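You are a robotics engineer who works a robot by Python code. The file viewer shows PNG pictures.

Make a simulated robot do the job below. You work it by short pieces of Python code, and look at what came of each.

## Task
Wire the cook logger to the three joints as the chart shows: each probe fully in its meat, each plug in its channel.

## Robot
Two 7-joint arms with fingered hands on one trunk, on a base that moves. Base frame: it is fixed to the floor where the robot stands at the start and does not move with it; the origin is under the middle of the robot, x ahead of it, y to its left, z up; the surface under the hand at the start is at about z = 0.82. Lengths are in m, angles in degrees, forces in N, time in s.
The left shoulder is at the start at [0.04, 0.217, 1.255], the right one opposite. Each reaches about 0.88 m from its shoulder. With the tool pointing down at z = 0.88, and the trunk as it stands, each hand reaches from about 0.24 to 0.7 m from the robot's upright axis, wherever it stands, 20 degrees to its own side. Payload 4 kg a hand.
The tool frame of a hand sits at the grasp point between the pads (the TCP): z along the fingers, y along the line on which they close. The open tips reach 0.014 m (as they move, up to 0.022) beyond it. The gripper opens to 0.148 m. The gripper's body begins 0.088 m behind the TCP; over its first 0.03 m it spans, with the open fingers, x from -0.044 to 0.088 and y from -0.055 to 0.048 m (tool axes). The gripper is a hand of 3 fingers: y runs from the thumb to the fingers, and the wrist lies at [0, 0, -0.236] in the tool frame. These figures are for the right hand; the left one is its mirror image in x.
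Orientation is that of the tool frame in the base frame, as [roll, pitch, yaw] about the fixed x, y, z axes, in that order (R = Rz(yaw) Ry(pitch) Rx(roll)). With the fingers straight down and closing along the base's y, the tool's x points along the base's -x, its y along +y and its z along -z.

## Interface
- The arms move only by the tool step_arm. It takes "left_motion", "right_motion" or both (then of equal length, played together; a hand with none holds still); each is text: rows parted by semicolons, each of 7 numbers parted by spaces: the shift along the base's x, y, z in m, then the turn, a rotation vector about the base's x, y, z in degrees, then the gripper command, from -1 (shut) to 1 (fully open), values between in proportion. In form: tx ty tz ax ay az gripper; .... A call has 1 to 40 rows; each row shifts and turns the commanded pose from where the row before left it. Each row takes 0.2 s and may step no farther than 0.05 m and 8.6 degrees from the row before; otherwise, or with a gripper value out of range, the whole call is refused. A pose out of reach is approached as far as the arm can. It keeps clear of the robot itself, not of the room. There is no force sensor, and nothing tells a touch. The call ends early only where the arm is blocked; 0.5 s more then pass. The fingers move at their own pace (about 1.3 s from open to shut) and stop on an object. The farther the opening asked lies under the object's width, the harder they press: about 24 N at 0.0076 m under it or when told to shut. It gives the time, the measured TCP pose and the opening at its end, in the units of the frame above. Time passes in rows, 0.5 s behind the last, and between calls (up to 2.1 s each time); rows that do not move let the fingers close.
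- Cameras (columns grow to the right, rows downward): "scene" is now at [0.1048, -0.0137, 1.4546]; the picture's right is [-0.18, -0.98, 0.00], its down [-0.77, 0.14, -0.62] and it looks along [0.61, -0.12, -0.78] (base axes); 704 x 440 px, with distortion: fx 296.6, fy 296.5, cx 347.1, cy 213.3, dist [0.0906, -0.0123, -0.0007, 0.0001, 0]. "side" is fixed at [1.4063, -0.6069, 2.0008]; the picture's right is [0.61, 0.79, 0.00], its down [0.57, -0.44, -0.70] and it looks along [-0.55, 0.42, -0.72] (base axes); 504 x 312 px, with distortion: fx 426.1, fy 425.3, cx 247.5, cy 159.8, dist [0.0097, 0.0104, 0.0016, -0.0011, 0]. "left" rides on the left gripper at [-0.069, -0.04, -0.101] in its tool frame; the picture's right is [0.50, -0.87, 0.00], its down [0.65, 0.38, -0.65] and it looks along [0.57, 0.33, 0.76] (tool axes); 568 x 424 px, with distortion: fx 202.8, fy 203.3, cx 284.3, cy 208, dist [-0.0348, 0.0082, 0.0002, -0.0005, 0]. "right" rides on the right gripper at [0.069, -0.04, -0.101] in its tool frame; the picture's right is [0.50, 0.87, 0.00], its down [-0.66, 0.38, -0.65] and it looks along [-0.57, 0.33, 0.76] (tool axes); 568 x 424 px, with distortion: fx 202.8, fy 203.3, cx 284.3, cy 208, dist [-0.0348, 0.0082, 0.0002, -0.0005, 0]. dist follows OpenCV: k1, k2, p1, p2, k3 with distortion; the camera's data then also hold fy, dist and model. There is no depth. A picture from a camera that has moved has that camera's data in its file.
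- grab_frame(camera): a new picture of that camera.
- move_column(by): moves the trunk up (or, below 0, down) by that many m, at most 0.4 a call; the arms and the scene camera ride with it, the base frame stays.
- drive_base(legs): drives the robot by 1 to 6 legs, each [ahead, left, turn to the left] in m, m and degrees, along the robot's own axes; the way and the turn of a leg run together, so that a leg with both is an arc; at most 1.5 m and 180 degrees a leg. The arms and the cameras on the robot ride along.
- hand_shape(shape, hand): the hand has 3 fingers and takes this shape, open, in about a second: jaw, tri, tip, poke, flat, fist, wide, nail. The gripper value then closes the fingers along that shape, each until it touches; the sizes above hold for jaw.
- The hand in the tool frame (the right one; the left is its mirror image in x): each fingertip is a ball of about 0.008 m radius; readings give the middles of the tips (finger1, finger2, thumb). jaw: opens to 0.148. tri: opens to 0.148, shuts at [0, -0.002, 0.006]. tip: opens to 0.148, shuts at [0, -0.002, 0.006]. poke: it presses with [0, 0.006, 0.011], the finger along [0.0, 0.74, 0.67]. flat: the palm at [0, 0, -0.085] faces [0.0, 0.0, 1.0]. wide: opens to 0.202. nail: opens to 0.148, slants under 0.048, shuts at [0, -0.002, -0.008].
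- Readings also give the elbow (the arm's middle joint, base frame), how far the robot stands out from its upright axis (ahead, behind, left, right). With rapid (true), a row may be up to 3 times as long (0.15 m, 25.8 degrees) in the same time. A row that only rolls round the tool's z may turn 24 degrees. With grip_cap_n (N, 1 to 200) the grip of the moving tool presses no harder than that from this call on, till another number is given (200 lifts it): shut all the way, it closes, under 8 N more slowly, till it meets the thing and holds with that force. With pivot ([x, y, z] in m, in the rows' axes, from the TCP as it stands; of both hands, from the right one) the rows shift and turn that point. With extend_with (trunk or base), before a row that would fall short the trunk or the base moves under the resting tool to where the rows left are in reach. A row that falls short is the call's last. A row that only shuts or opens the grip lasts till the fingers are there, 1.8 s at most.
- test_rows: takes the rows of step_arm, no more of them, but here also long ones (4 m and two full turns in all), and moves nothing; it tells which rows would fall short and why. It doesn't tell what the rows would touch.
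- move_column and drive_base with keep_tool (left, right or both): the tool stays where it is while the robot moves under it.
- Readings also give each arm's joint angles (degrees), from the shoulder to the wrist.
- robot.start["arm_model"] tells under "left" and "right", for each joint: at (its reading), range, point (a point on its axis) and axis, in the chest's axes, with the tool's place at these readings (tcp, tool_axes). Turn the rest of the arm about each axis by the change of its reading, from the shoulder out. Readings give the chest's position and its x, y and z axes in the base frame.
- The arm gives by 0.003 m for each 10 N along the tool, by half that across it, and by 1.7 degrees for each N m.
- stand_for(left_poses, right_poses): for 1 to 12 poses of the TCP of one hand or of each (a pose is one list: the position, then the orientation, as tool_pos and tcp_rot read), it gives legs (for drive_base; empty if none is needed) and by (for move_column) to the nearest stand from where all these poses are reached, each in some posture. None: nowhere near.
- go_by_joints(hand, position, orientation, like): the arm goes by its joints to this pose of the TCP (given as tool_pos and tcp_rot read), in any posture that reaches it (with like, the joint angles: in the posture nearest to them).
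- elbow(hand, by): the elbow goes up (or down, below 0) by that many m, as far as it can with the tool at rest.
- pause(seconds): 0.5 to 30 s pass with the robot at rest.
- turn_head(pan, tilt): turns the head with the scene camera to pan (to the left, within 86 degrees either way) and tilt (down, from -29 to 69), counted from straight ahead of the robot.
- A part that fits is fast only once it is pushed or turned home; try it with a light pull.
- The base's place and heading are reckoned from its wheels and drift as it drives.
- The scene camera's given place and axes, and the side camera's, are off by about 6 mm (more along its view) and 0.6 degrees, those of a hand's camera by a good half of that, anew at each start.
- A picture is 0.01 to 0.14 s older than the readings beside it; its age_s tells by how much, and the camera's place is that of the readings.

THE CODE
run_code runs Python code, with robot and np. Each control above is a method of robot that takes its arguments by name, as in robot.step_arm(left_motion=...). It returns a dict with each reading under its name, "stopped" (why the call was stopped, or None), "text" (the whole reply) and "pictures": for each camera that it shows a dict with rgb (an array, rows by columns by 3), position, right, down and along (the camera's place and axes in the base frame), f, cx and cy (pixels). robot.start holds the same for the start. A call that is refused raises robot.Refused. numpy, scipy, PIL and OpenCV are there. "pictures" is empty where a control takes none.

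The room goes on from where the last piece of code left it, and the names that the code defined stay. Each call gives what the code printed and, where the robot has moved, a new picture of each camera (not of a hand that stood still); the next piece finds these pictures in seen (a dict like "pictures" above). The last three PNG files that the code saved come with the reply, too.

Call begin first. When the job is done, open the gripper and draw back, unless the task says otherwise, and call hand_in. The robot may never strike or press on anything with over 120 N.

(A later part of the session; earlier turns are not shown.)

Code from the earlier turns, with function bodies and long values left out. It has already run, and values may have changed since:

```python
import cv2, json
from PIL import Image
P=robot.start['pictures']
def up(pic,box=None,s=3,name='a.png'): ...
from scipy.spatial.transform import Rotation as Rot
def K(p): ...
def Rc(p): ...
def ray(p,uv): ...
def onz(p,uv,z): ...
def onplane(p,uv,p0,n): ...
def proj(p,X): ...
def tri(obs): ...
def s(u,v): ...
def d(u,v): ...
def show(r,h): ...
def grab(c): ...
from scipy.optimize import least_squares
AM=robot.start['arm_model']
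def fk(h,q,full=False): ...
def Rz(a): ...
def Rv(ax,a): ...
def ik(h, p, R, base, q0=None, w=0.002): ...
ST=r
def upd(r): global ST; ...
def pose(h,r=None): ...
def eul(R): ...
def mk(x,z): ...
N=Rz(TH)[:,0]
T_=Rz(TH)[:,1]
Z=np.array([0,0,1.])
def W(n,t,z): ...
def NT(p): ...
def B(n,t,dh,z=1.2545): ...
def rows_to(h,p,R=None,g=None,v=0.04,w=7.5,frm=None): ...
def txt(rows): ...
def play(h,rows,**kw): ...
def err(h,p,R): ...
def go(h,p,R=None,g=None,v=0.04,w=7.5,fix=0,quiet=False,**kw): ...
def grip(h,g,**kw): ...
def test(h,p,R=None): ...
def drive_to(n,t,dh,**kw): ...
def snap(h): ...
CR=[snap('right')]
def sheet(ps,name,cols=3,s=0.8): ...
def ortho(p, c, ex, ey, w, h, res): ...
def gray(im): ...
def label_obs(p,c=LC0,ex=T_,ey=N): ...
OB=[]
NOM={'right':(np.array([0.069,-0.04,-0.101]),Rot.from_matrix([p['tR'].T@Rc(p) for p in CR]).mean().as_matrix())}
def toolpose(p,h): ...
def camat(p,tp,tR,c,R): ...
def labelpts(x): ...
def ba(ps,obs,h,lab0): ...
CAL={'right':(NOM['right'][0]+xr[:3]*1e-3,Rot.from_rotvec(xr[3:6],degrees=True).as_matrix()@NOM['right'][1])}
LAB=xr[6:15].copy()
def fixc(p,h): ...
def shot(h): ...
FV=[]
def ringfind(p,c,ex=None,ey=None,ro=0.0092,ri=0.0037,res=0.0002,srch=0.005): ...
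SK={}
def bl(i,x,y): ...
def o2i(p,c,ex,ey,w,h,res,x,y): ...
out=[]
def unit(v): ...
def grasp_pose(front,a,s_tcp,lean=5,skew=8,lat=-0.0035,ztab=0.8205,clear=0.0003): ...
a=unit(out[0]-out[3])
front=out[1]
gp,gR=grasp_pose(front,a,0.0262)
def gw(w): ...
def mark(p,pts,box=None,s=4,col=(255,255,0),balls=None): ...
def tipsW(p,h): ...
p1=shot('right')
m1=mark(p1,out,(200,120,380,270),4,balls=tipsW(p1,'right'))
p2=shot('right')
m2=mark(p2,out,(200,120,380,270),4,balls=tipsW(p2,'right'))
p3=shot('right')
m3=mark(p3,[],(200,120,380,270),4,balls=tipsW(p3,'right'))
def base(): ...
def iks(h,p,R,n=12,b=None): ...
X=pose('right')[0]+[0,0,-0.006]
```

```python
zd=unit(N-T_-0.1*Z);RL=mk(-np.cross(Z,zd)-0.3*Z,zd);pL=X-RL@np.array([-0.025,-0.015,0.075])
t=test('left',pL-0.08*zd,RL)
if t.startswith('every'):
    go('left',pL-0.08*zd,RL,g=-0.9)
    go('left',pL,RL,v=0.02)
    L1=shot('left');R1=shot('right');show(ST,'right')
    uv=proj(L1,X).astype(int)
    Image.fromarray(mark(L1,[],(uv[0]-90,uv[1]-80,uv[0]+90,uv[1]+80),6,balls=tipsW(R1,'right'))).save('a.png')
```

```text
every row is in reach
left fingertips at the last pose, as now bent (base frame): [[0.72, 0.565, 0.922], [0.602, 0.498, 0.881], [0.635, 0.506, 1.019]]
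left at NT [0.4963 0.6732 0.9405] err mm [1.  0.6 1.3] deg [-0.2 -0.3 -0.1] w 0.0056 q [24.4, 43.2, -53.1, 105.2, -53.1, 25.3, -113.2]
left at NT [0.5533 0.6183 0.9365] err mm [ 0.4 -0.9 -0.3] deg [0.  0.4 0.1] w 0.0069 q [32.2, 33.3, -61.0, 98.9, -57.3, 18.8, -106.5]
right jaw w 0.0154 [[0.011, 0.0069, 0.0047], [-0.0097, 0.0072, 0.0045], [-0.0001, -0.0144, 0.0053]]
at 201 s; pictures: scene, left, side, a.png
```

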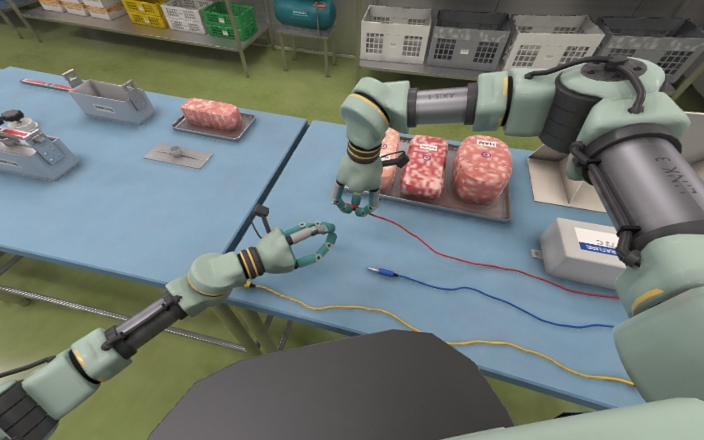

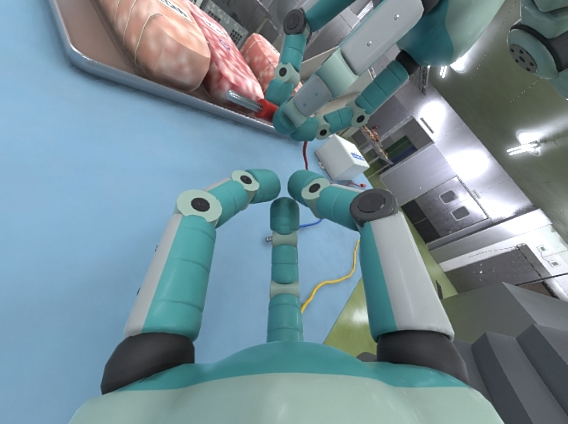

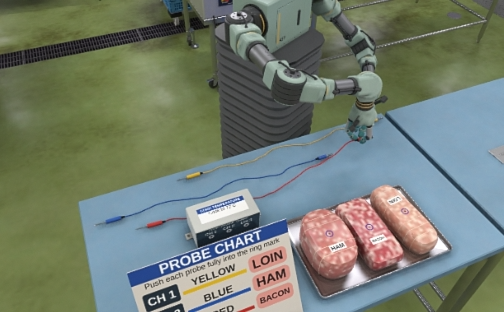

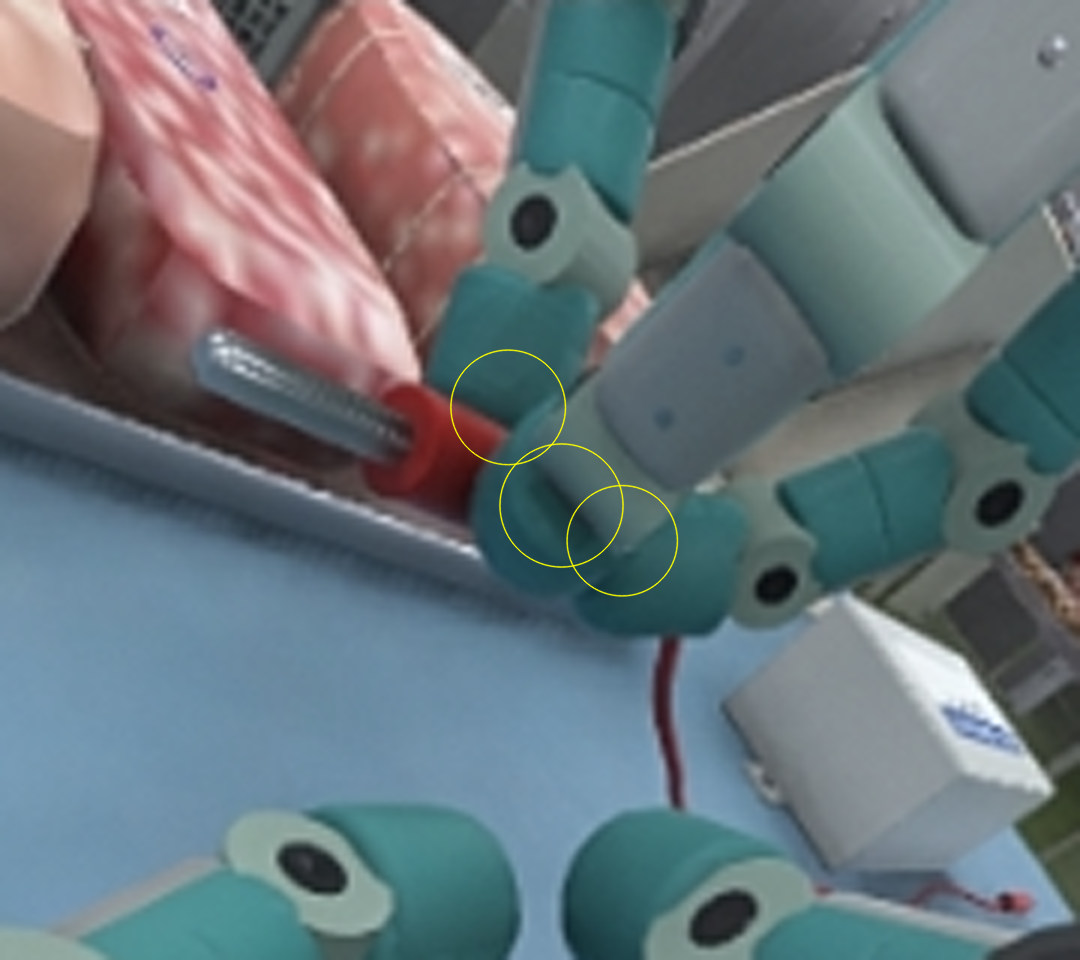

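```python
def vview(p,X,size=0.12,n=600,up=Z):
    d=unit(X-p['position']);ex=unit(np.cross(d,up));ey=np.cross(d,ex)
    return ortho(p,X,ex,ey,n,n,size/n),(X,ex,ey,n,n,size/n)
def vmark(p,X,size=0.12,n=600,balls=(),pts=(),up=Z):
    im,V=vview(p,X,size,n,up)
    def f(Y):
        q=onplane(p,proj(p,Y),X,np.cross(V[1],V[2]))-X;return (int(16*(q@V[1]/V[5]+(n-1)/2)),int(16*(q@V[2]/V[5]+(n-1)/2)))
    for Y,rad in balls: cv2.circle(im,f(Y),int(16*rad/V[5]*np.linalg.norm(X-p['position'])/np.linalg.norm(Y-p['position'])),(255,255,0),1,cv2.LINE_AA,4)
    for Y in pts: cv2.circle(im,f(Y),32,(255,255,0),-1,cv2.LINE_AA,4)
    return im,V
HV=[];ims=[]
p0=pose('right')[0]
for yaw in [-40,0,45,90,130]:
    go('right',p0,Rz(yaw)@gR,w=6)
    L=shot('left');Rr=shot('right');im,V=vmark(L,X,0.13,650,tipsW(Rr,'right'));HV.append((L,Rr,V));ims.append(im)
ims.append(cv2.resize(mark(Rr,[],(215,130,355,270),4),(650,650)))
sheet(ims,'a.png',3,0.8)
```

```text
right at NT [0.6203 0.5736 0.9589] err mm [0.3 0.8 0.1] deg [ 0.1 -0.1  0. ] w 0.0154 q [88.3, 27.4, -97.2, 95.9, -124.6, 94.3, 102.1]
right at NT [0.6224 0.5756 0.9596] err mm [-1.8 -1.2 -0.6] deg [ 0.2  0.1 -0.2] w 0.0154 q [90.7, 27.6, -100.7, 93.8, -117.0, 88.7, 61.1]
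right at NT [0.6208 0.574  0.9595] err mm [-0.1  0.4 -0.5] deg [-0.2 -0.4  0.2] w 0.0155 q [92.9, 26.4, -104.7, 89.9, -108.8, 86.4, 12.9]
right at NT [0.6215 0.5755 0.9578] err mm [-0.8 -1.1  1.2] deg [-0.  -0.  -0.3] w 0.0155 q [95.4, 23.2, -109.4, 86.0, -103.9, 86.9, -35.0]
right at NT [0.6179 0.5744 0.9607] err mm [ 2.8 -0.  -1.7] deg [-0.2 -0.2  0.2] w 0.0155 q [97.7, 20.6, -113.1, 85.0, -101.9, 87.4, -74.3]
at 211 s; pictures: scene, right, side, a.png
```

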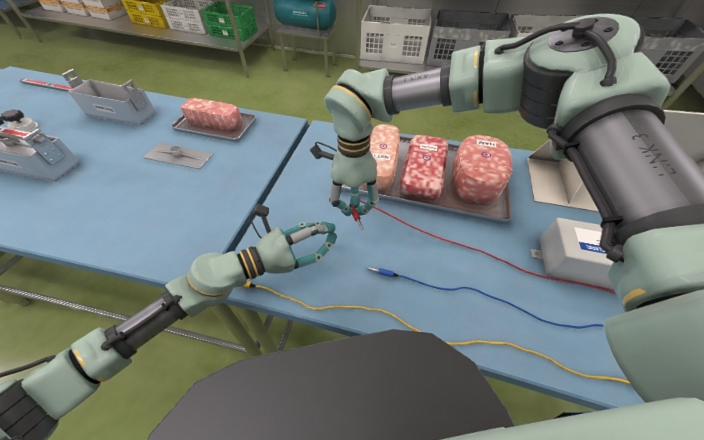

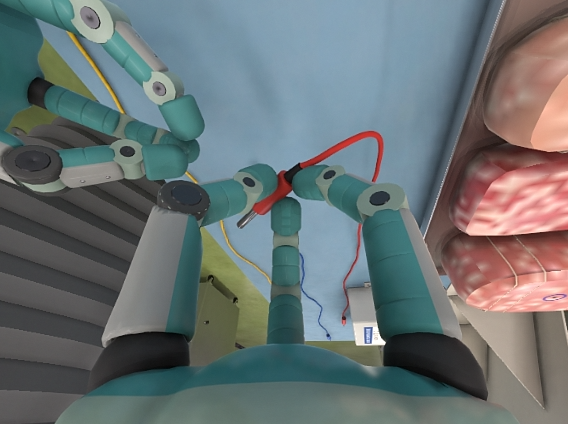

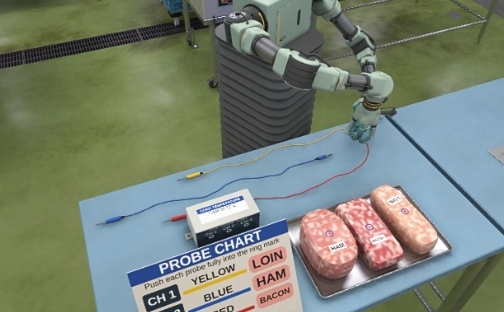

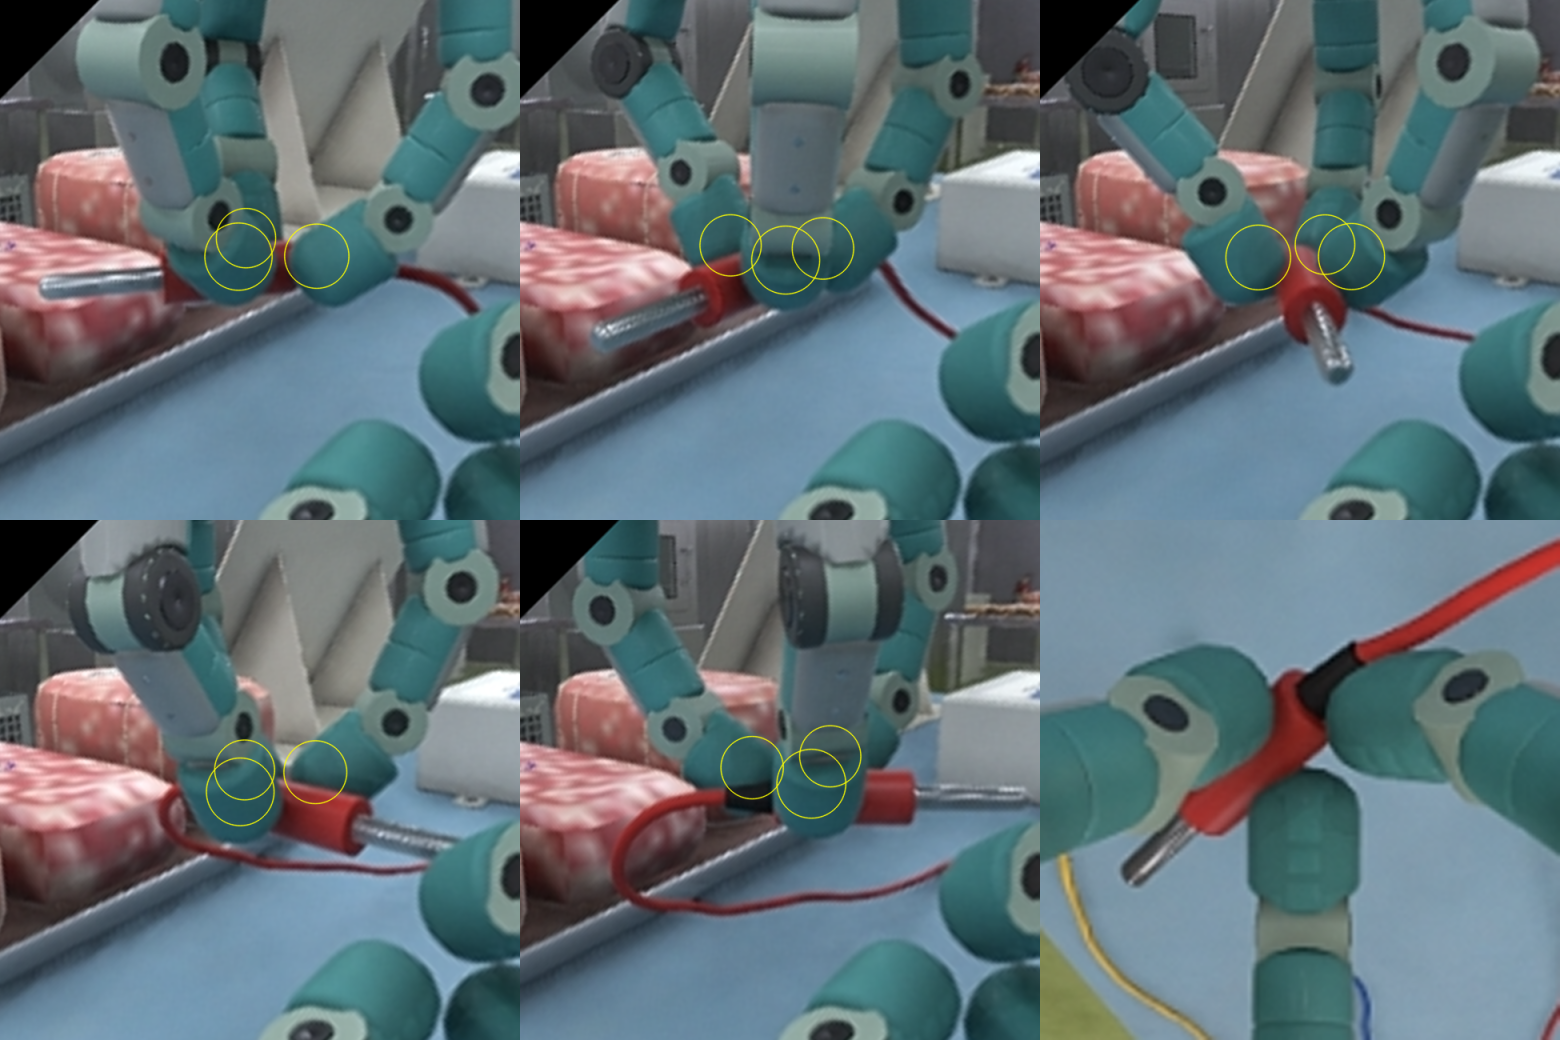

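```python
S_F,S_R,S_E=0.0268,0.0613,0.0738   # from the centre of the pin's cap to body front, body rear, relief end
def vpick(L,V,x,y,s=0.8): return o2i(L,*V,(x+0.5)/s-0.5,(y+0.5)/s-0.5)
def shiftcam(p,d): q=dict(p);q['position']=p['position']+d;return q
def fit_hand(obsL,obsR,x0,prior=3.0):
    # obsL: (Lpic,Rpic,s,uv); obsR: (Rpic,s,uv); s = distance back from the cap centre
    def model(x): return x[:3]*1e-3,unit([-1,x[3],x[4]])
    def f(x):
        Pt,a=model(x);o=[x[5:8]/prior]
        for L,Rr,s_,uv in obsL: o.append((proj(shiftcam(L,L['tR']@x[5:8]*1e-3),Rr['tp']+Rr['tR']@(Pt-a*s_))-uv)/0.6)
        for Rr,s_,uv in obsR: o.append((proj(Rr,Rr['tp']+Rr['tR']@(Pt-a*s_))-uv)/0.3)
        return np.concatenate(o)
    s=least_squares(f,x0);sd=np.sqrt(np.diag(np.linalg.inv(s.jac.T@s.jac)));print('x',s.x,'sd',sd,'res',s.fun.round(1))
    return (*model(s.x),s.x[5:8])
def outline(p,tip,a,prof):
    segs=[];v=unit(tip-a*0.03-p['position']);l=unit(np.cross(a,v));m=np.cross(a,l)
    for s0,s1,r0,r1 in prof:
        for sg in (1,-1): segs.append([tip-a*s0+sg*l*r0,tip-a*s1+sg*l*r1])
        th=np.linspace(0,2*np.pi,25)
        for s_,r_ in ((s0,r0),(s1,r1)):
            if s_>0: segs.append([tip-a*s_+r_*(np.cos(t)*l+np.sin(t)*m) for t in th])
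    w=np.cross(l,v);w*=np.sign(w@a);r0=prof[0][2]
    segs.append([tip+r0*(np.cos(t)*l+np.sin(t)*w) for t in np.linspace(0,np.pi,12)])
    return segs
PLUG=[(0,S_F,0.0032,0.0032),(S_F,S_R,0.007,0.007),(S_R,S_E,0.004,0.003)]
def draw(p,segs,box,s=6,col=(255,255,0),pts=()):
    im=mark(p,pts,box,s,col=(0,255,0))
    for sg in segs:
        uv=proj(p,np.array(sg));q=((uv-box[:2]+0.5)*s-0.5)*16
        cv2.polylines(im,[q.round().astype(np.int32)],False,col,1,cv2.LINE_AA,4)
    return im
pk={0:[(0,52,286),(S_F,163,279)],1:[(0,83,334),(S_F,183,298)],2:[(0,296,367),(S_F,276,312)],3:[(S_F,357,306)],4:[(0,498,275),(S_F,395,276),(S_E,205,277)]}
oL=[(HV[i][0],HV[i][1],s_,vpick(HV[i][0],HV[i][2],x,y)) for i in pk for s_,x,y in pk[i]]
k=520/140
oR=[(HV[4][1],0,np.array([215+96/k-0.5,130+351/k-0.5])),(HV[4][1],S_E,np.array([215+319/k-0.5,130+135/k-0.5]))]
Pt,At,dl=fit_hand(oL,oR,[-52,-12,12,-0.15,0.08,0,0,0])
ims=[]
for L,Rr,V in HV:
    L=shiftcam(L,L['tR']@dl*1e-3);uv=proj(L,X).astype(int)
    ims.append(draw(L,outline(L,Rr['tp']+Rr['tR']@Pt,Rr['tR']@At,PLUG),(uv[0]-70,uv[1]-70,uv[0]+70,uv[1]+70),4))
ims.append(cv2.resize(draw(Rr,outline(Rr,Rr['tp']+Rr['tR']@Pt,Rr['tR']@At,PLUG),(225,150,315,240),6),(560,560)))
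sheet(ims,'a.png',3,0.9)
```

```text
x [-52.2295 -11.5643  15.6266  -0.145    0.1148  -1.8591  -0.8223  -1.2416] sd [0.246  0.2003 0.3999 0.0045 0.0054 0.248  0.3386 1.1466] res [-0.6 -0.3 -0.4  0.  -0.1  0.3 -1.8  0.5  2.6 -2.4 -1.3  1.1 -0.5 -0.3  0.4 -0.1  0.7 -0.3  1.3 -0.3 -0.3  1.3 -1.1 -0.9  0.8  1.  -1.1]
at 211 s; pictures: a.png
```

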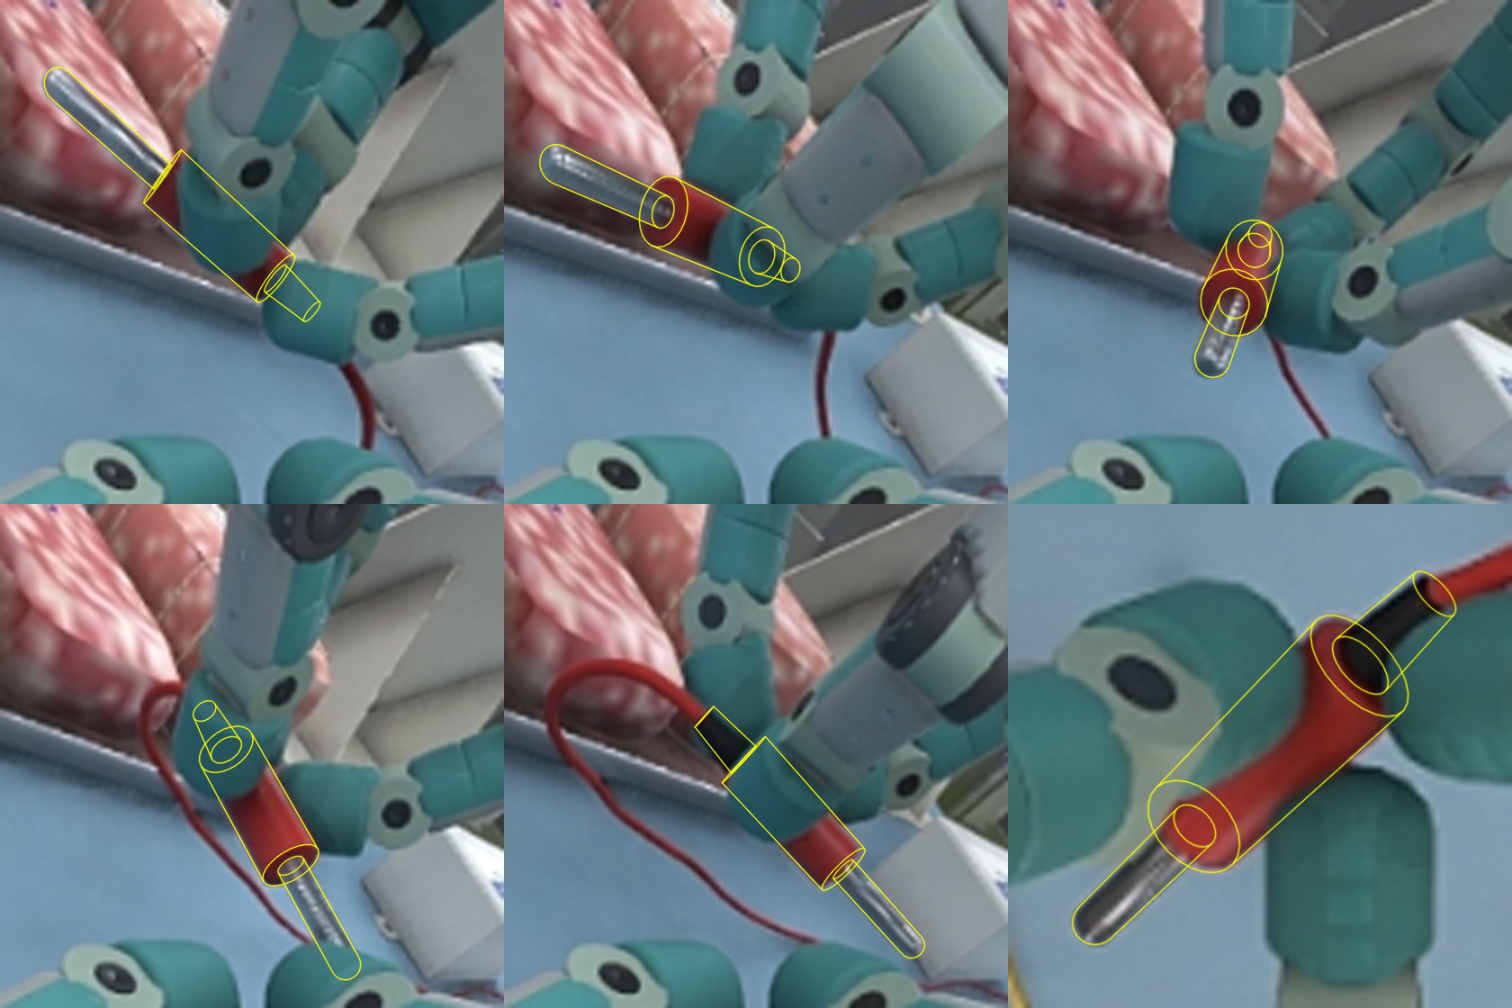

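```python
CAL['left']=(NOM['left'][0]+dl*1e-3,NOM['left'][1])
def intool(i,x,y):
    L,Rr,V=HV[i];L2=shiftcam(L,L['tR']@dl*1e-3);uv=vpick(L,V,x,y)
    q=dict(L2);q['position']=Rr['tR'].T@(L2['position']-Rr['tp'])
    for k_ in('right','down','along'):q[k_]=Rr['tR'].T@L2[k_]
    return q,uv
u2=np.array([-0.866,0.5,0]);n2=np.array([0.5,0.866,0])
for nm,a_,b_ in [('knuckle',(173,62),(412,62)),('dip',(218,215),(348,213))]:
    A=onplane(*intool(0,*a_),n2*0.011,n2);B_=onplane(*intool(2,*b_),-n2*0.011,n2);print(nm,A@u2,A[2],B_@u2,B_[2])
go('left',pL-0.12*zd+[0,0,0.10],RL)
def plugR(At,roll=0,pitch=0):
    # tool orientation that lays the held axis along -N; roll>0 leans the hand to the left
    Mt=mk(At,[0,0,1]);Mw=mk(-N,-Z);return Rv(T_,-pitch)@Rv(-N,roll)@Mw@Mt.T
RI=plugR(At,15)
print('tool z NT',NT(RI[:,2]))
go('right',W(0.66,0.52,0.96),plugR(At),v=0.025,w=5)
r=drive_to(0.10,0.23,25)
go('right',W(0.72,0.2,0.96),plugR(At),v=0.025)
```

```text
knuckle 0.0480254056717961 -0.04002222888598795 0.04647533593603826 -0.03929109278931191
dip 0.03303125483776626 -0.010506184502455131 0.0315172986228055 -0.009595989587091774
left at NT [0.4685 0.701  1.0458] err mm [ 0.6  1.  -1.1] deg [-0.  -0.3 -0.2] w 0.0069 q [35.6, 56.9, -57.3, 120.9, -53.0, 17.4, -93.9]
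tool z NT [ 0.     -0.2588 -0.9659]
right at NT [0.6623 0.5191 0.9582] err mm [-2.3  0.9  1.8] deg [-0.1  0.3 -0.1] w 0.0156 q [97.4, 30.7, -112.2, 89.9, -108.2, 84.7, -40.8]
base NT [0.0993 0.2213] dh 24.8
right at NT [0.721  0.1998 0.9591] err mm [-1.   0.2  0.9] deg [-0.2  0.2 -0.1] w 0.0158 q [98.8, 41.7, -114.9, 86.8, -106.7, 84.4, -55.2]
at 219 s; pictures: scene, right, left, side
```

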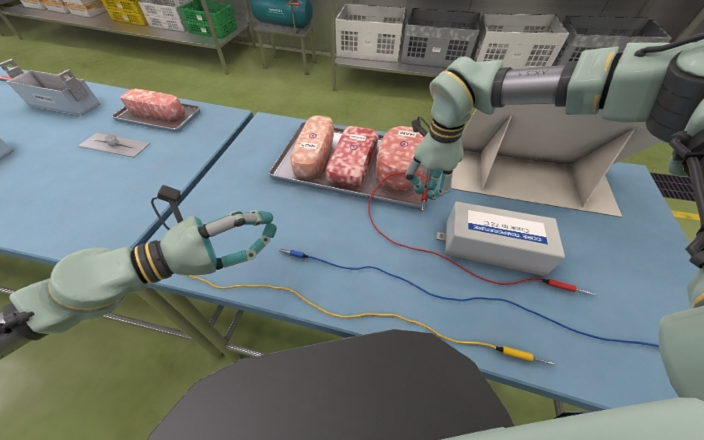

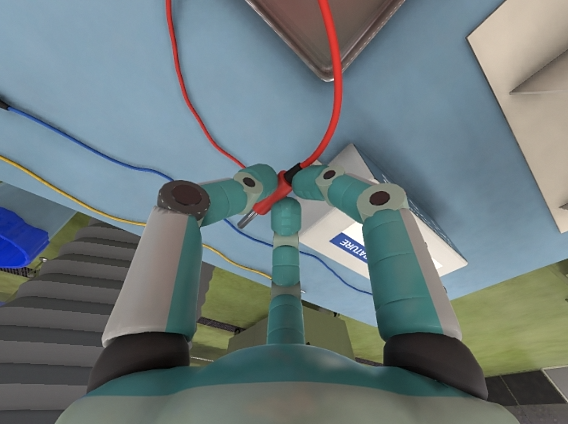

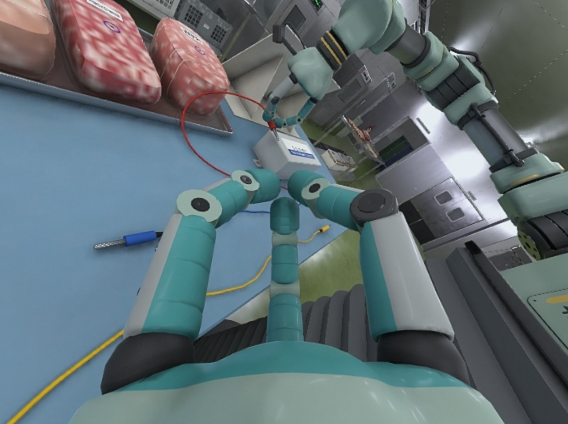

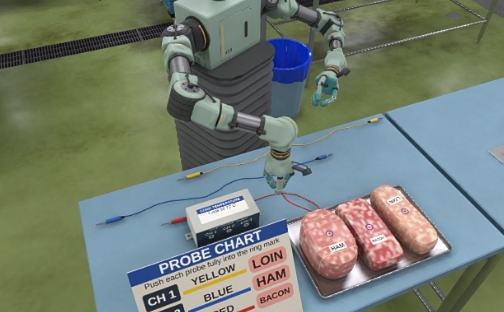

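```python
r=upd(robot.move_column(by=-0.12,keep_tool='both'));print(r['chest position'],NT(pose('right')[0]))
def fingerpts(rt=0.013):
    o=[]
    for u in (np.array([0.866,0.5,0]),np.array([-0.866,0.5,0]),np.array([0,-1.,0])):
        ch=[u*rt+[0,0,0.005],u*(0.032+0.9*(rt-0.013))+[0,0,-0.010],u*(0.0475+0.4*(rt-0.013))+[0,0,-0.0395],u*0.04+[0,0,-0.088]]
        for i in range(3): o+=[ch[i]+(ch[i+1]-ch[i])*k for k in np.linspace(0,1,8)]
    return np.array(o)
def logclear(p,R,face=0.755,top=0.9045,rt=0.013):
    Q=np.array([NT(p+R@x) for x in fingerpts(rt)]);return (np.hypot(np.maximum(Q[:,0]-face,0),np.maximum(Q[:,2]-top,0))-0.0105).min()
for roll in (0,10,20,30):
    R=plugR(At,roll)
    print(roll,[(dep,round(1000*logclear(SK[3]-N*(dep*1e-3-0.0032)-R@Pt,R),1)) for dep in (8,12,16,20,24)])
RI=plugR(At,15)
ps=SK[3]+N*0.012-RI@Pt
print(NT(ps),ik('right',ps,RI,base(),ST['right_joint angles']))
go('right',W(0.79,0.14,0.95),plugR(At,8),v=0.02)
go('right',ps+[0,0,0.05],RI,v=0.02)
p=shot('right')
up(p,(150,100,420,320),4,'a.png')
```

```text
[0.1592, 0.1919, 1.1278] [0.7201 0.2006 0.9604]
0 [(8, np.float64(3.4)), (12, np.float64(-0.2)), (16, np.float64(-3.8)), (20, np.float64(-7.7)), (24, np.float64(-10.2))]
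10 [(8, np.float64(5.2)), (12, np.float64(1.5)), (16, np.float64(-2.1)), (20, np.float64(-6.0)), (24, np.float64(-9.1))]
20 [(8, np.float64(6.4)), (12, np.float64(2.6)), (16, np.float64(-1.1)), (20, np.float64(-4.4)), (24, np.float64(-8.4))]
30 [(8, np.float64(6.8)), (12, np.float64(3.1)), (16, np.float64(-0.3)), (20, np.float64(-4.2)), (24, np.float64(-7.9))]
[0.8202 0.0767 0.8751] (array([ 101.929 ,   36.2373, -126.5686,   56.6264, -106.4568,   97.8962,  -87.4525]), np.float64(4.719153183441369e-05))
right at NT [0.7899 0.1396 0.9496] err mm [0.1 0.4 0.4] deg [ 0.3 -0.2  0.1] w 0.0158 q [111.2, 36.7, -123.3, 66.3, -103.8, 102.9, -82.2]
right at NT [0.8218 0.0753 0.9239] err mm [-1.6  1.5  1.2] deg [-0.   0.1 -0. ] w 0.0158 q [108.3, 36.6, -128.3, 57.5, -106.4, 102.8, -90.8]
at 226 s; pictures: scene, right, side, a.png
```

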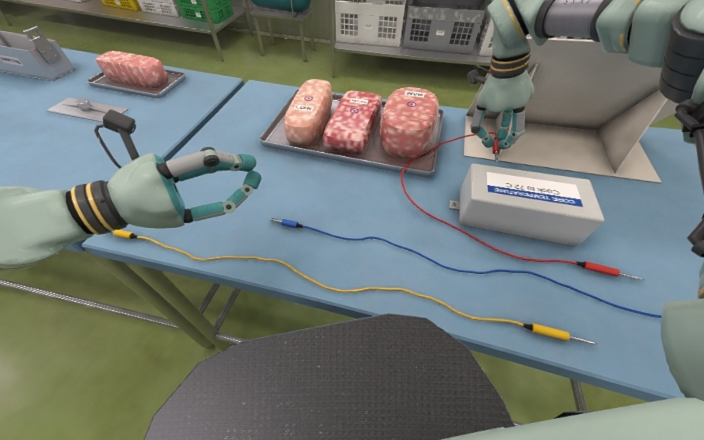

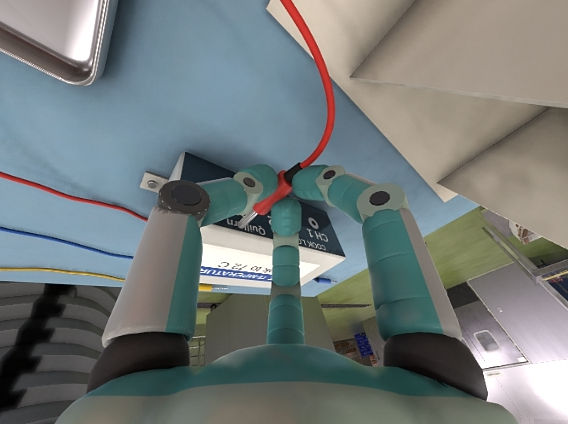

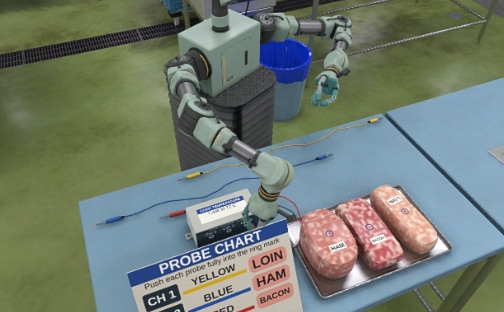

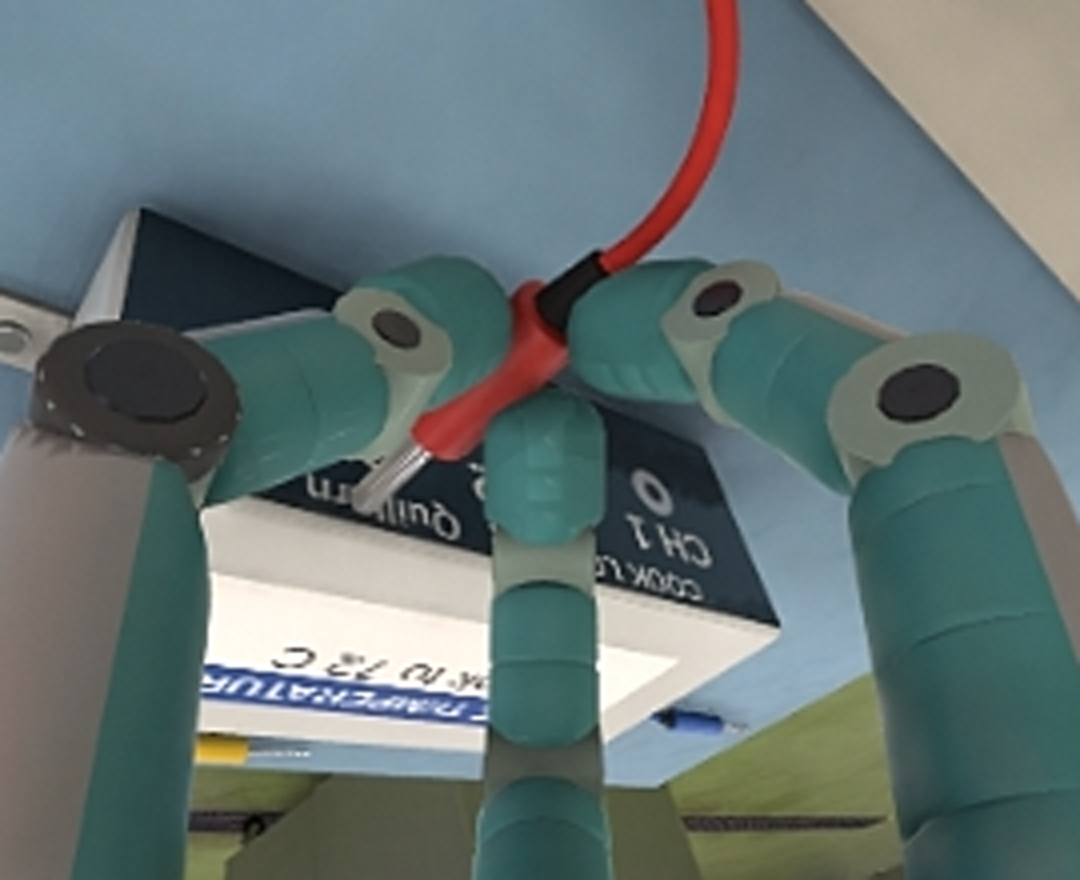

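```python
from scipy.ndimage import map_coordinates, gaussian_filter
def handmask(p,tips=None,extra=(),rad=0.0135):
    m=np.zeros(p['rgb'].shape[:2],np.uint8);m[338:]=1
    tips=np.array(tips if tips is not None else p['tips'])
    for tp_ in tips:
        rt=np.hypot(tp_[0],tp_[1]);u=np.array([tp_[0],tp_[1],0])/rt
        ch=[tp_,u*(0.032+0.74*(rt-0.013))+[0,0,-0.010-0.1*(rt-0.013)],u*(0.0475+0.36*(rt-0.013))+[0,0,-0.0395-0.1*(rt-0.013)],u*0.04+[0,0,-0.088]]
        for i in range(3):
            for k in np.linspace(0,1,12):
                X=p['tp']+p['tR']@(ch[i]+(ch[i+1]-ch[i])*k);z=(X-p['position'])@p['along']
                if z>0.02: cv2.circle(m,tuple(proj(p,X).round().astype(int).tolist()),int(p['f']*rad/z)+1,1,-1)
    for x,r_ in extra:
        X=p['tp']+p['tR']@x;z=(X-p['position'])@p['along'];cv2.circle(m,tuple(proj(p,X).round().astype(int).tolist()),int(p['f']*r_/z)+2,1,-1)
    return m
def shot(h):
    p=fixc(snap(h),h);p['tips']=np.array(ST[h+'_fingertips']);return p
def plugmask(Pt,At): return [(Pt-At*s_,0.0035 if s_<0.022 else 0.008) for s_ in np.arange(0,0.075,0.003)]
# reference points on the face and the label
SKN={1:W(0.755,-0.0441,0.8596),2:W(0.755,0.0162,0.8596),3:W(0.755,0.0765,0.8596)}
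REFP=[];REFI=[];REFG=[]
def addref(p,ch,t0,t1,z0,z1,g):
    off=ringfind(p,SKN[ch])[2]-SKN[ch]
    tt,zz=np.meshgrid(np.arange(t0,t1,0.0007),np.arange(z0,z1,0.0007));X=0.755*N+tt.reshape(-1,1)*T_+zz.reshape(-1,1)*Z
    uv=proj(p,X+off);I=map_coordinates(gaussian_filter(gray(p['rgb']),0.5),[uv[:,1],uv[:,0]],order=3);I=(I-np.percentile(I,20))/(np.percentile(I,98)-np.percentile(I,20))
    REFP.append(X);REFI.append(I);REFG.append(np.full(len(I),g))
addref(FV[2],1,-0.066,-0.022,0.848,0.889,0)
addref(FV[3],2,-0.006,0.038,0.848,0.889,1)
addref(FV[1],3,0.054,0.099,0.848,0.889,2)
addref(FV[3],2,-0.055,0.036,0.890,0.9015,3)
addref(FV[1],3,0.040,0.086,0.890,0.9015,4)
pl=fixc(CR[5],'right');offl=np.mean([onz(pl,uv,LAB[2]) for uv in OB[5]],0)-labelpts(LAB).mean(0)
for g,(t0,t1) in enumerate([(-0.07,-0.012),(-0.012,0.045),(0.045,0.10)]):
    tt,nn_=np.meshgrid(np.arange(t0,t1,0.001),np.arange(0.665,0.712,0.001));X=nn_.reshape(-1,1)*N+tt.reshape(-1,1)*T_+LAB[2]*Z
    uv=proj(pl,X+offl);I=map_coordinates(gaussian_filter(gray(pl['rgb']),0.5),[uv[:,1],uv[:,0]],order=3);I=(I-I.min())/(I.max()-I.min())
    REFP.append(X);REFI.append(I);REFG.append(np.full(len(I),5+g))
REFP=np.vstack(REFP);REFI=np.concatenate(REFI);REFG=np.concatenate(REFG)
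def fproj(p,X):
    cc=(X-p['position'])@Rc(p);x=cc[:,0]/cc[:,2];y=cc[:,1]/cc[:,2];k=p['dist'];r2=x*x+y*y;f=1+k[0]*r2+k[1]*r2*r2
    return np.c_[p['f']*(x*f+2*k[2]*x*y+k[3]*(r2+2*x*x))+p['cx'],p['fy']*(y*f+k[2]*(r2+2*y*y)+2*k[3]*x*y)+p['cy']]
def movecam(p,x):
    R=Rot.from_rotvec(x[3:6],degrees=True).as_matrix();c=SKN[2];q=dict(p);d=W(*x[:3])*1e-3
    for k_ in('position','tp'):q[k_]=c+R@(p[k_]-c)+d
    for k_ in('right','down','along','tR'):q[k_]=R@p[k_]
    return q
DR=np.zeros(6)
def loc(p,extra=(),x0=None,search=0,blob=None,verbose=True):
    x=np.array(DR if x0 is None else x0,float);m=handmask(p,extra=extra);g0=gray(p['rgb'])
    if blob is not None: m=m|blob
    def vis(x):
        uv=fproj(movecam(p,x),REFP).round().astype(int);ok=(uv[:,0]>3)&(uv[:,0]<564)&(uv[:,1]>3)&(uv[:,1]<420)
        ok[ok]&=m[uv[ok,1],uv[ok,0]]==0
        for g in range(8):
            if (ok&(REFG==g)).sum()<150 or REFI[ok&(REFG==g)].std()<0.12: ok&=REFG!=g
        return ok
    def res(x,ok,im):
        uv=fproj(movecam(p,x),REFP[ok]);I=map_coordinates(im,[uv[:,1],uv[:,0]],order=1,mode='nearest');o=np.zeros(len(I));Gk=REFG[ok];Ir=REFI[ok]
        for g in np.unique(Gk):
            k=Gk==g;a=I[k]-I[k].mean();b=Ir[k]-Ir[k].mean();o[k]=a/(a.std()+1e-6)-b/b.std()
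        return o
    if search:
        im=gaussian_filter(g0,1.0);best=[]
        for dn in np.arange(-search,search+.1,2):
            for dt in np.arange(-search,search+.1,2):
                y=x+[dn,dt,0,0,0,0];best.append((np.mean(res(y,vis(y),im)**2),dn,dt))
        _,dn,dt=min(best);x=x+[dn,dt,0,0,0,0]
    xp=x.copy();xp[2:5]=0;sig=np.array([5,5,1.0,0.15,0.15,0.6])
    for bl in (1.2,0.5):
        im=gaussian_filter(g0,bl);ok=vis(x)
        s=least_squares(lambda y:np.r_[res(y-50,ok,im)/2.0,(y-50-xp)/sig],x+50,diff_step=0.0006,loss='soft_l1',f_scale=0.5,max_nfev=25);x=s.x-50
    if verbose:print('loc',x.round(2),'n',ok.sum(),'groups',np.unique(REFG[ok]),'rms',np.sqrt(np.mean(res(x,ok,im)**2)).round(2))
    return movecam(p,x),x
p['tips']=np.array(ST['right_fingertips'])
for f_ in FV: f_['tips']=np.array([[0.023,0.0133,0.006],[-0.023,0.0133,0.006],[0,-0.0265,0.006]]);loc(f_)
q,x=loc(p,plugmask(Pt,At),search=12);DR=x
im=p['rgb'].copy();im[handmask(p,extra=plugmask(Pt,At))>0]//=2
sheet([im,cv2.resize(ortho(q,W(0.755,0.0162,0.8596),T_,-Z,568,424,0.0004),(568,424))],'a.png',2,1.2)
```

```text
loc [-0.02  0.25  0.07 -0.11 -0.33  0.18] n 14069 groups [0 1 2 3 4 5 7] rms 0.4
loc [ 0.26 -0.15  0.46 -0.15 -0.46  0.2 ] n 14299 groups [0 1 2 3 4 5 6 7] rms 0.28
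loc [ 0.11  0.15 -0.67 -0.17 -0.44  0.43] n 13073 groups [0 1 2 3 4 5 6 7] rms 0.28
loc [-0.42 -1.12 -1.01 -0.15 -0.24  0.25] n 16169 groups [0 1 2 3 4 5 6 7] rms 0.27
loc [-0.7   0.04 -0.79 -0.23 -0.28  0.37] n 14012 groups [0 1 2 3 4 5 6 7] rms 0.24
loc [-0.84  0.96 -1.23 -0.08 -0.25  0.33] n 8148 groups [0 3 4 5 6 7] rms 0.46
at 226 s; pictures: a.png
```

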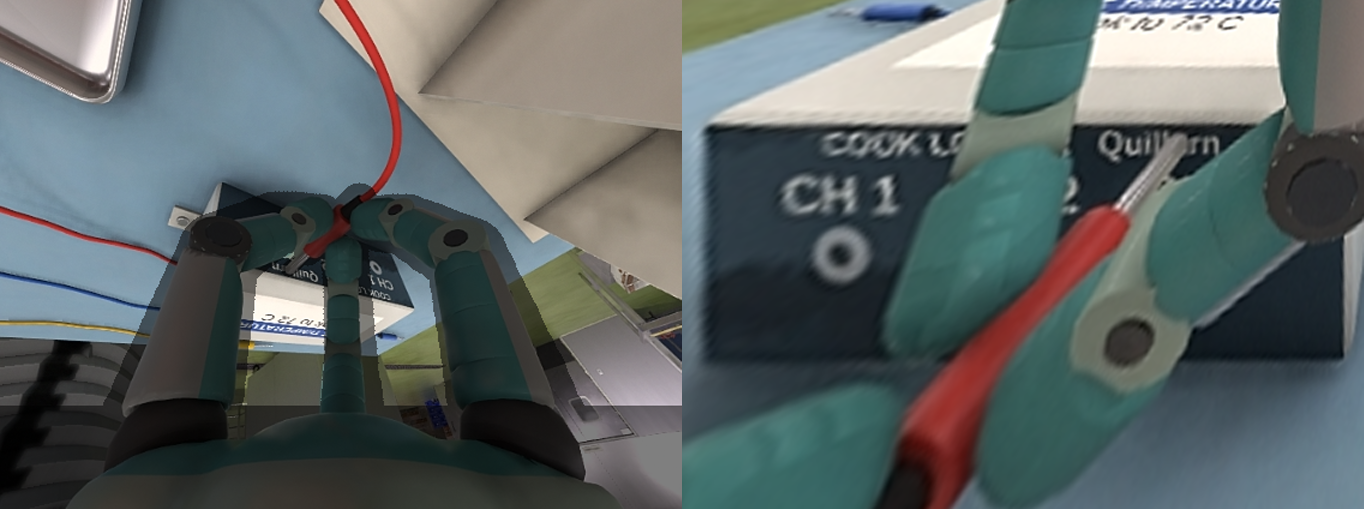

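```python
def ringseg(c,r_): return [c+r_*(np.cos(t)*T_+np.sin(t)*Z) for t in np.linspace(0,2*np.pi,37)]
def pstate(ch,name='a.png',ret=False):
    global DR,LASTP
    p=shot('right');q,x=loc(p,plugmask(Pt,At));DR=x;LASTP=q
    c=q['tp']+q['tR']@Pt;a=q['tR']@At;e=NT(c-SKN[ch])*1000
    print('cap-socket mm (n,t,z)',e.round(2),'axis dev deg (t,z)',np.degrees([a@T_,a@Z]).round(1),'w',ST['right_width'],'clear',round(1000*logclear(q['tp'],q['tR']),1))
    segs=outline(q,c,a,PLUG)+[ringseg(SKN[ch],0.0092),ringseg(SKN[ch],0.0037)]
    box=(215,155,315,255);ims=[mark(q,[],box,7),draw(q,segs,box,7)]
    if name: sheet(ims,name,2,1)
    return (e,a,ims) if ret else (e,a)
def shift(h,d,R=None,v=0.004,piv=None):
    # relative move of the commanded pose (table axes, m), optional turn about a point
    d=W(*d);p0,R0=pose(h)
    if R is not None and piv is not None: d=d+piv+R@(p0-piv)-p0
    return play(h,rows_to(h,p0+d,R0 if R is None else R@R0,v=v,w=3))
go('right',ps+[0,0,0.0],RI,v=0.012)
e,a=pstate(3)
```

```text
right at NT [0.8198 0.0776 0.8737] err mm [ 0.4 -0.9  1.4] deg [-0.   0.   0.1] w 0.0158 q [102.8, 36.8, -126.7, 57.9, -106.5, 97.7, -86.5]
loc [-0.14  1.05 -0.12 -0.1  -0.2   0.27] n 12482 groups [0 2 3 4 6 7] rms 0.42
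cap-socket mm (n,t,z) [10.81  1.91 -1.86] axis dev deg (t,z) [-1.8 -6.5] w 0.0158 clear 19.9
at 228 s; pictures: scene, right, side, a.png
```

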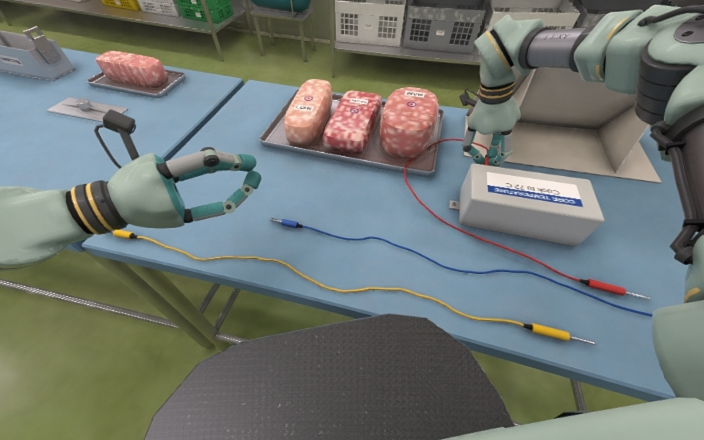

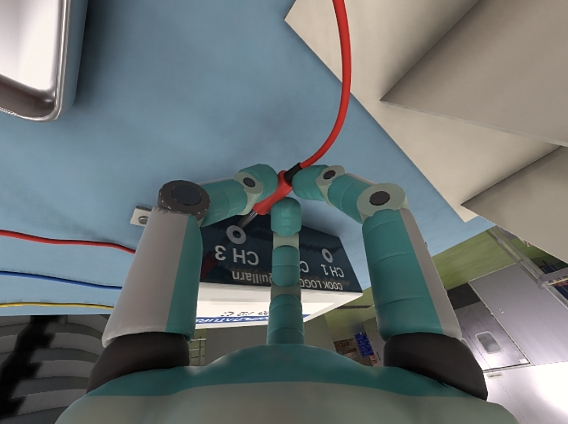

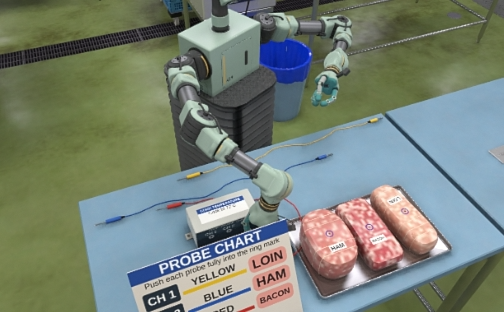

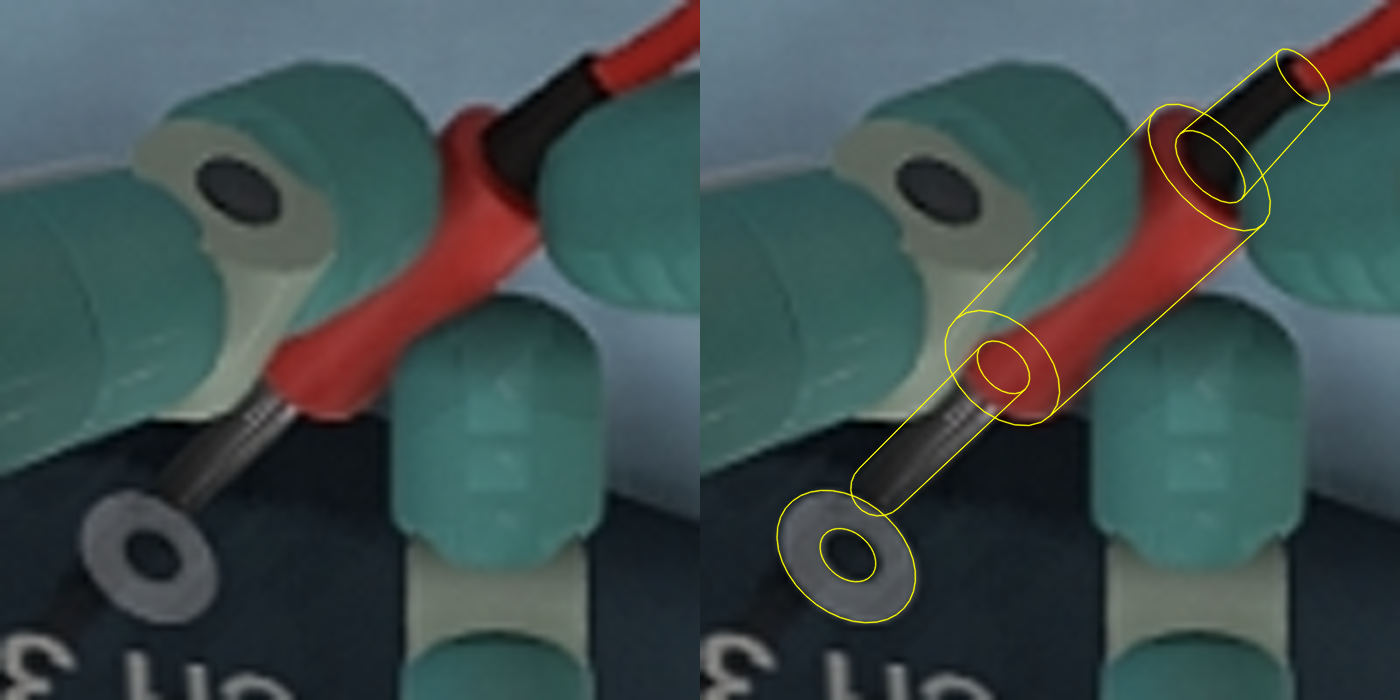

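```python
def mkx(x,z):
    x=unit(x);z=np.array(z,float);z=unit(z-x*(z@x));return np.array([x,np.cross(z,x),z]).T
def plugR(At,roll=0,pitch=0): return Rv(T_,-pitch)@Rv(-N,roll)@mkx(-N,-Z)@mkx(At,[0,0,1]).T
def align(e,a,n_goal,want=None,rot=True):
    want=-N if want is None else want
    ax=np.cross(a,want);R=Rot.from_rotvec(ax).as_matrix() if rot and np.linalg.norm(ax)>0.006 else np.eye(3)
    p0,R0=pose('right');return shift('right',np.array([n_goal-e[0],-e[1],-e[2]])*1e-3,R,piv=p0+R0@Pt)
for roll in (0,15,30):
    R=plugR(At,roll)
    print(roll,[(dep,round(1000*float(logclear(SK[3]-N*(dep*1e-3-0.0032)-R@Pt,R)),1)) for dep in (12,16,20,24)])
align(e,a,8)
e,a=pstate(3)
align(e,a,5.5)
e,a=pstate(3)
print(NT(pose('right')[0]),NT(pose('right')[0]+pose('right')[1]@[0,0,-0.236]),ST['right_joint angles'])
```

```text
0 [(12, 4.3), (16, 0.4), (20, -3.3), (24, -6.8)]
15 [(12, 6.0), (16, 2.3), (20, -1.5), (24, -5.5)]
30 [(12, 6.8), (16, 3.0), (20, -0.8), (24, -4.4)]
loc [-0.03  1.34  0.11  0.11 -0.18  0.19] n 12122 groups [0 2 3 4 6 7] rms 0.47
cap-socket mm (n,t,z) [7.77 0.04 1.18] axis dev deg (t,z) [0.  0.3] w 0.0158 clear 22.9
loc [-0.16  0.06 -0.3   0.11 -0.2   0.13] n 12159 groups [0 2 3 4 6 7] rms 0.45
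cap-socket mm (n,t,z) [5.37 0.35 0.67] axis dev deg (t,z) [0.1 0.3] w 0.0158 clear 20.4
[0.816  0.0749 0.8702] [0.8442 0.1358 1.0965] [99.7, 32.7, -128.3, 45.6, -102.4, 105.3, -98.3]
at 230 s; pictures: scene, right, side, a.png
```

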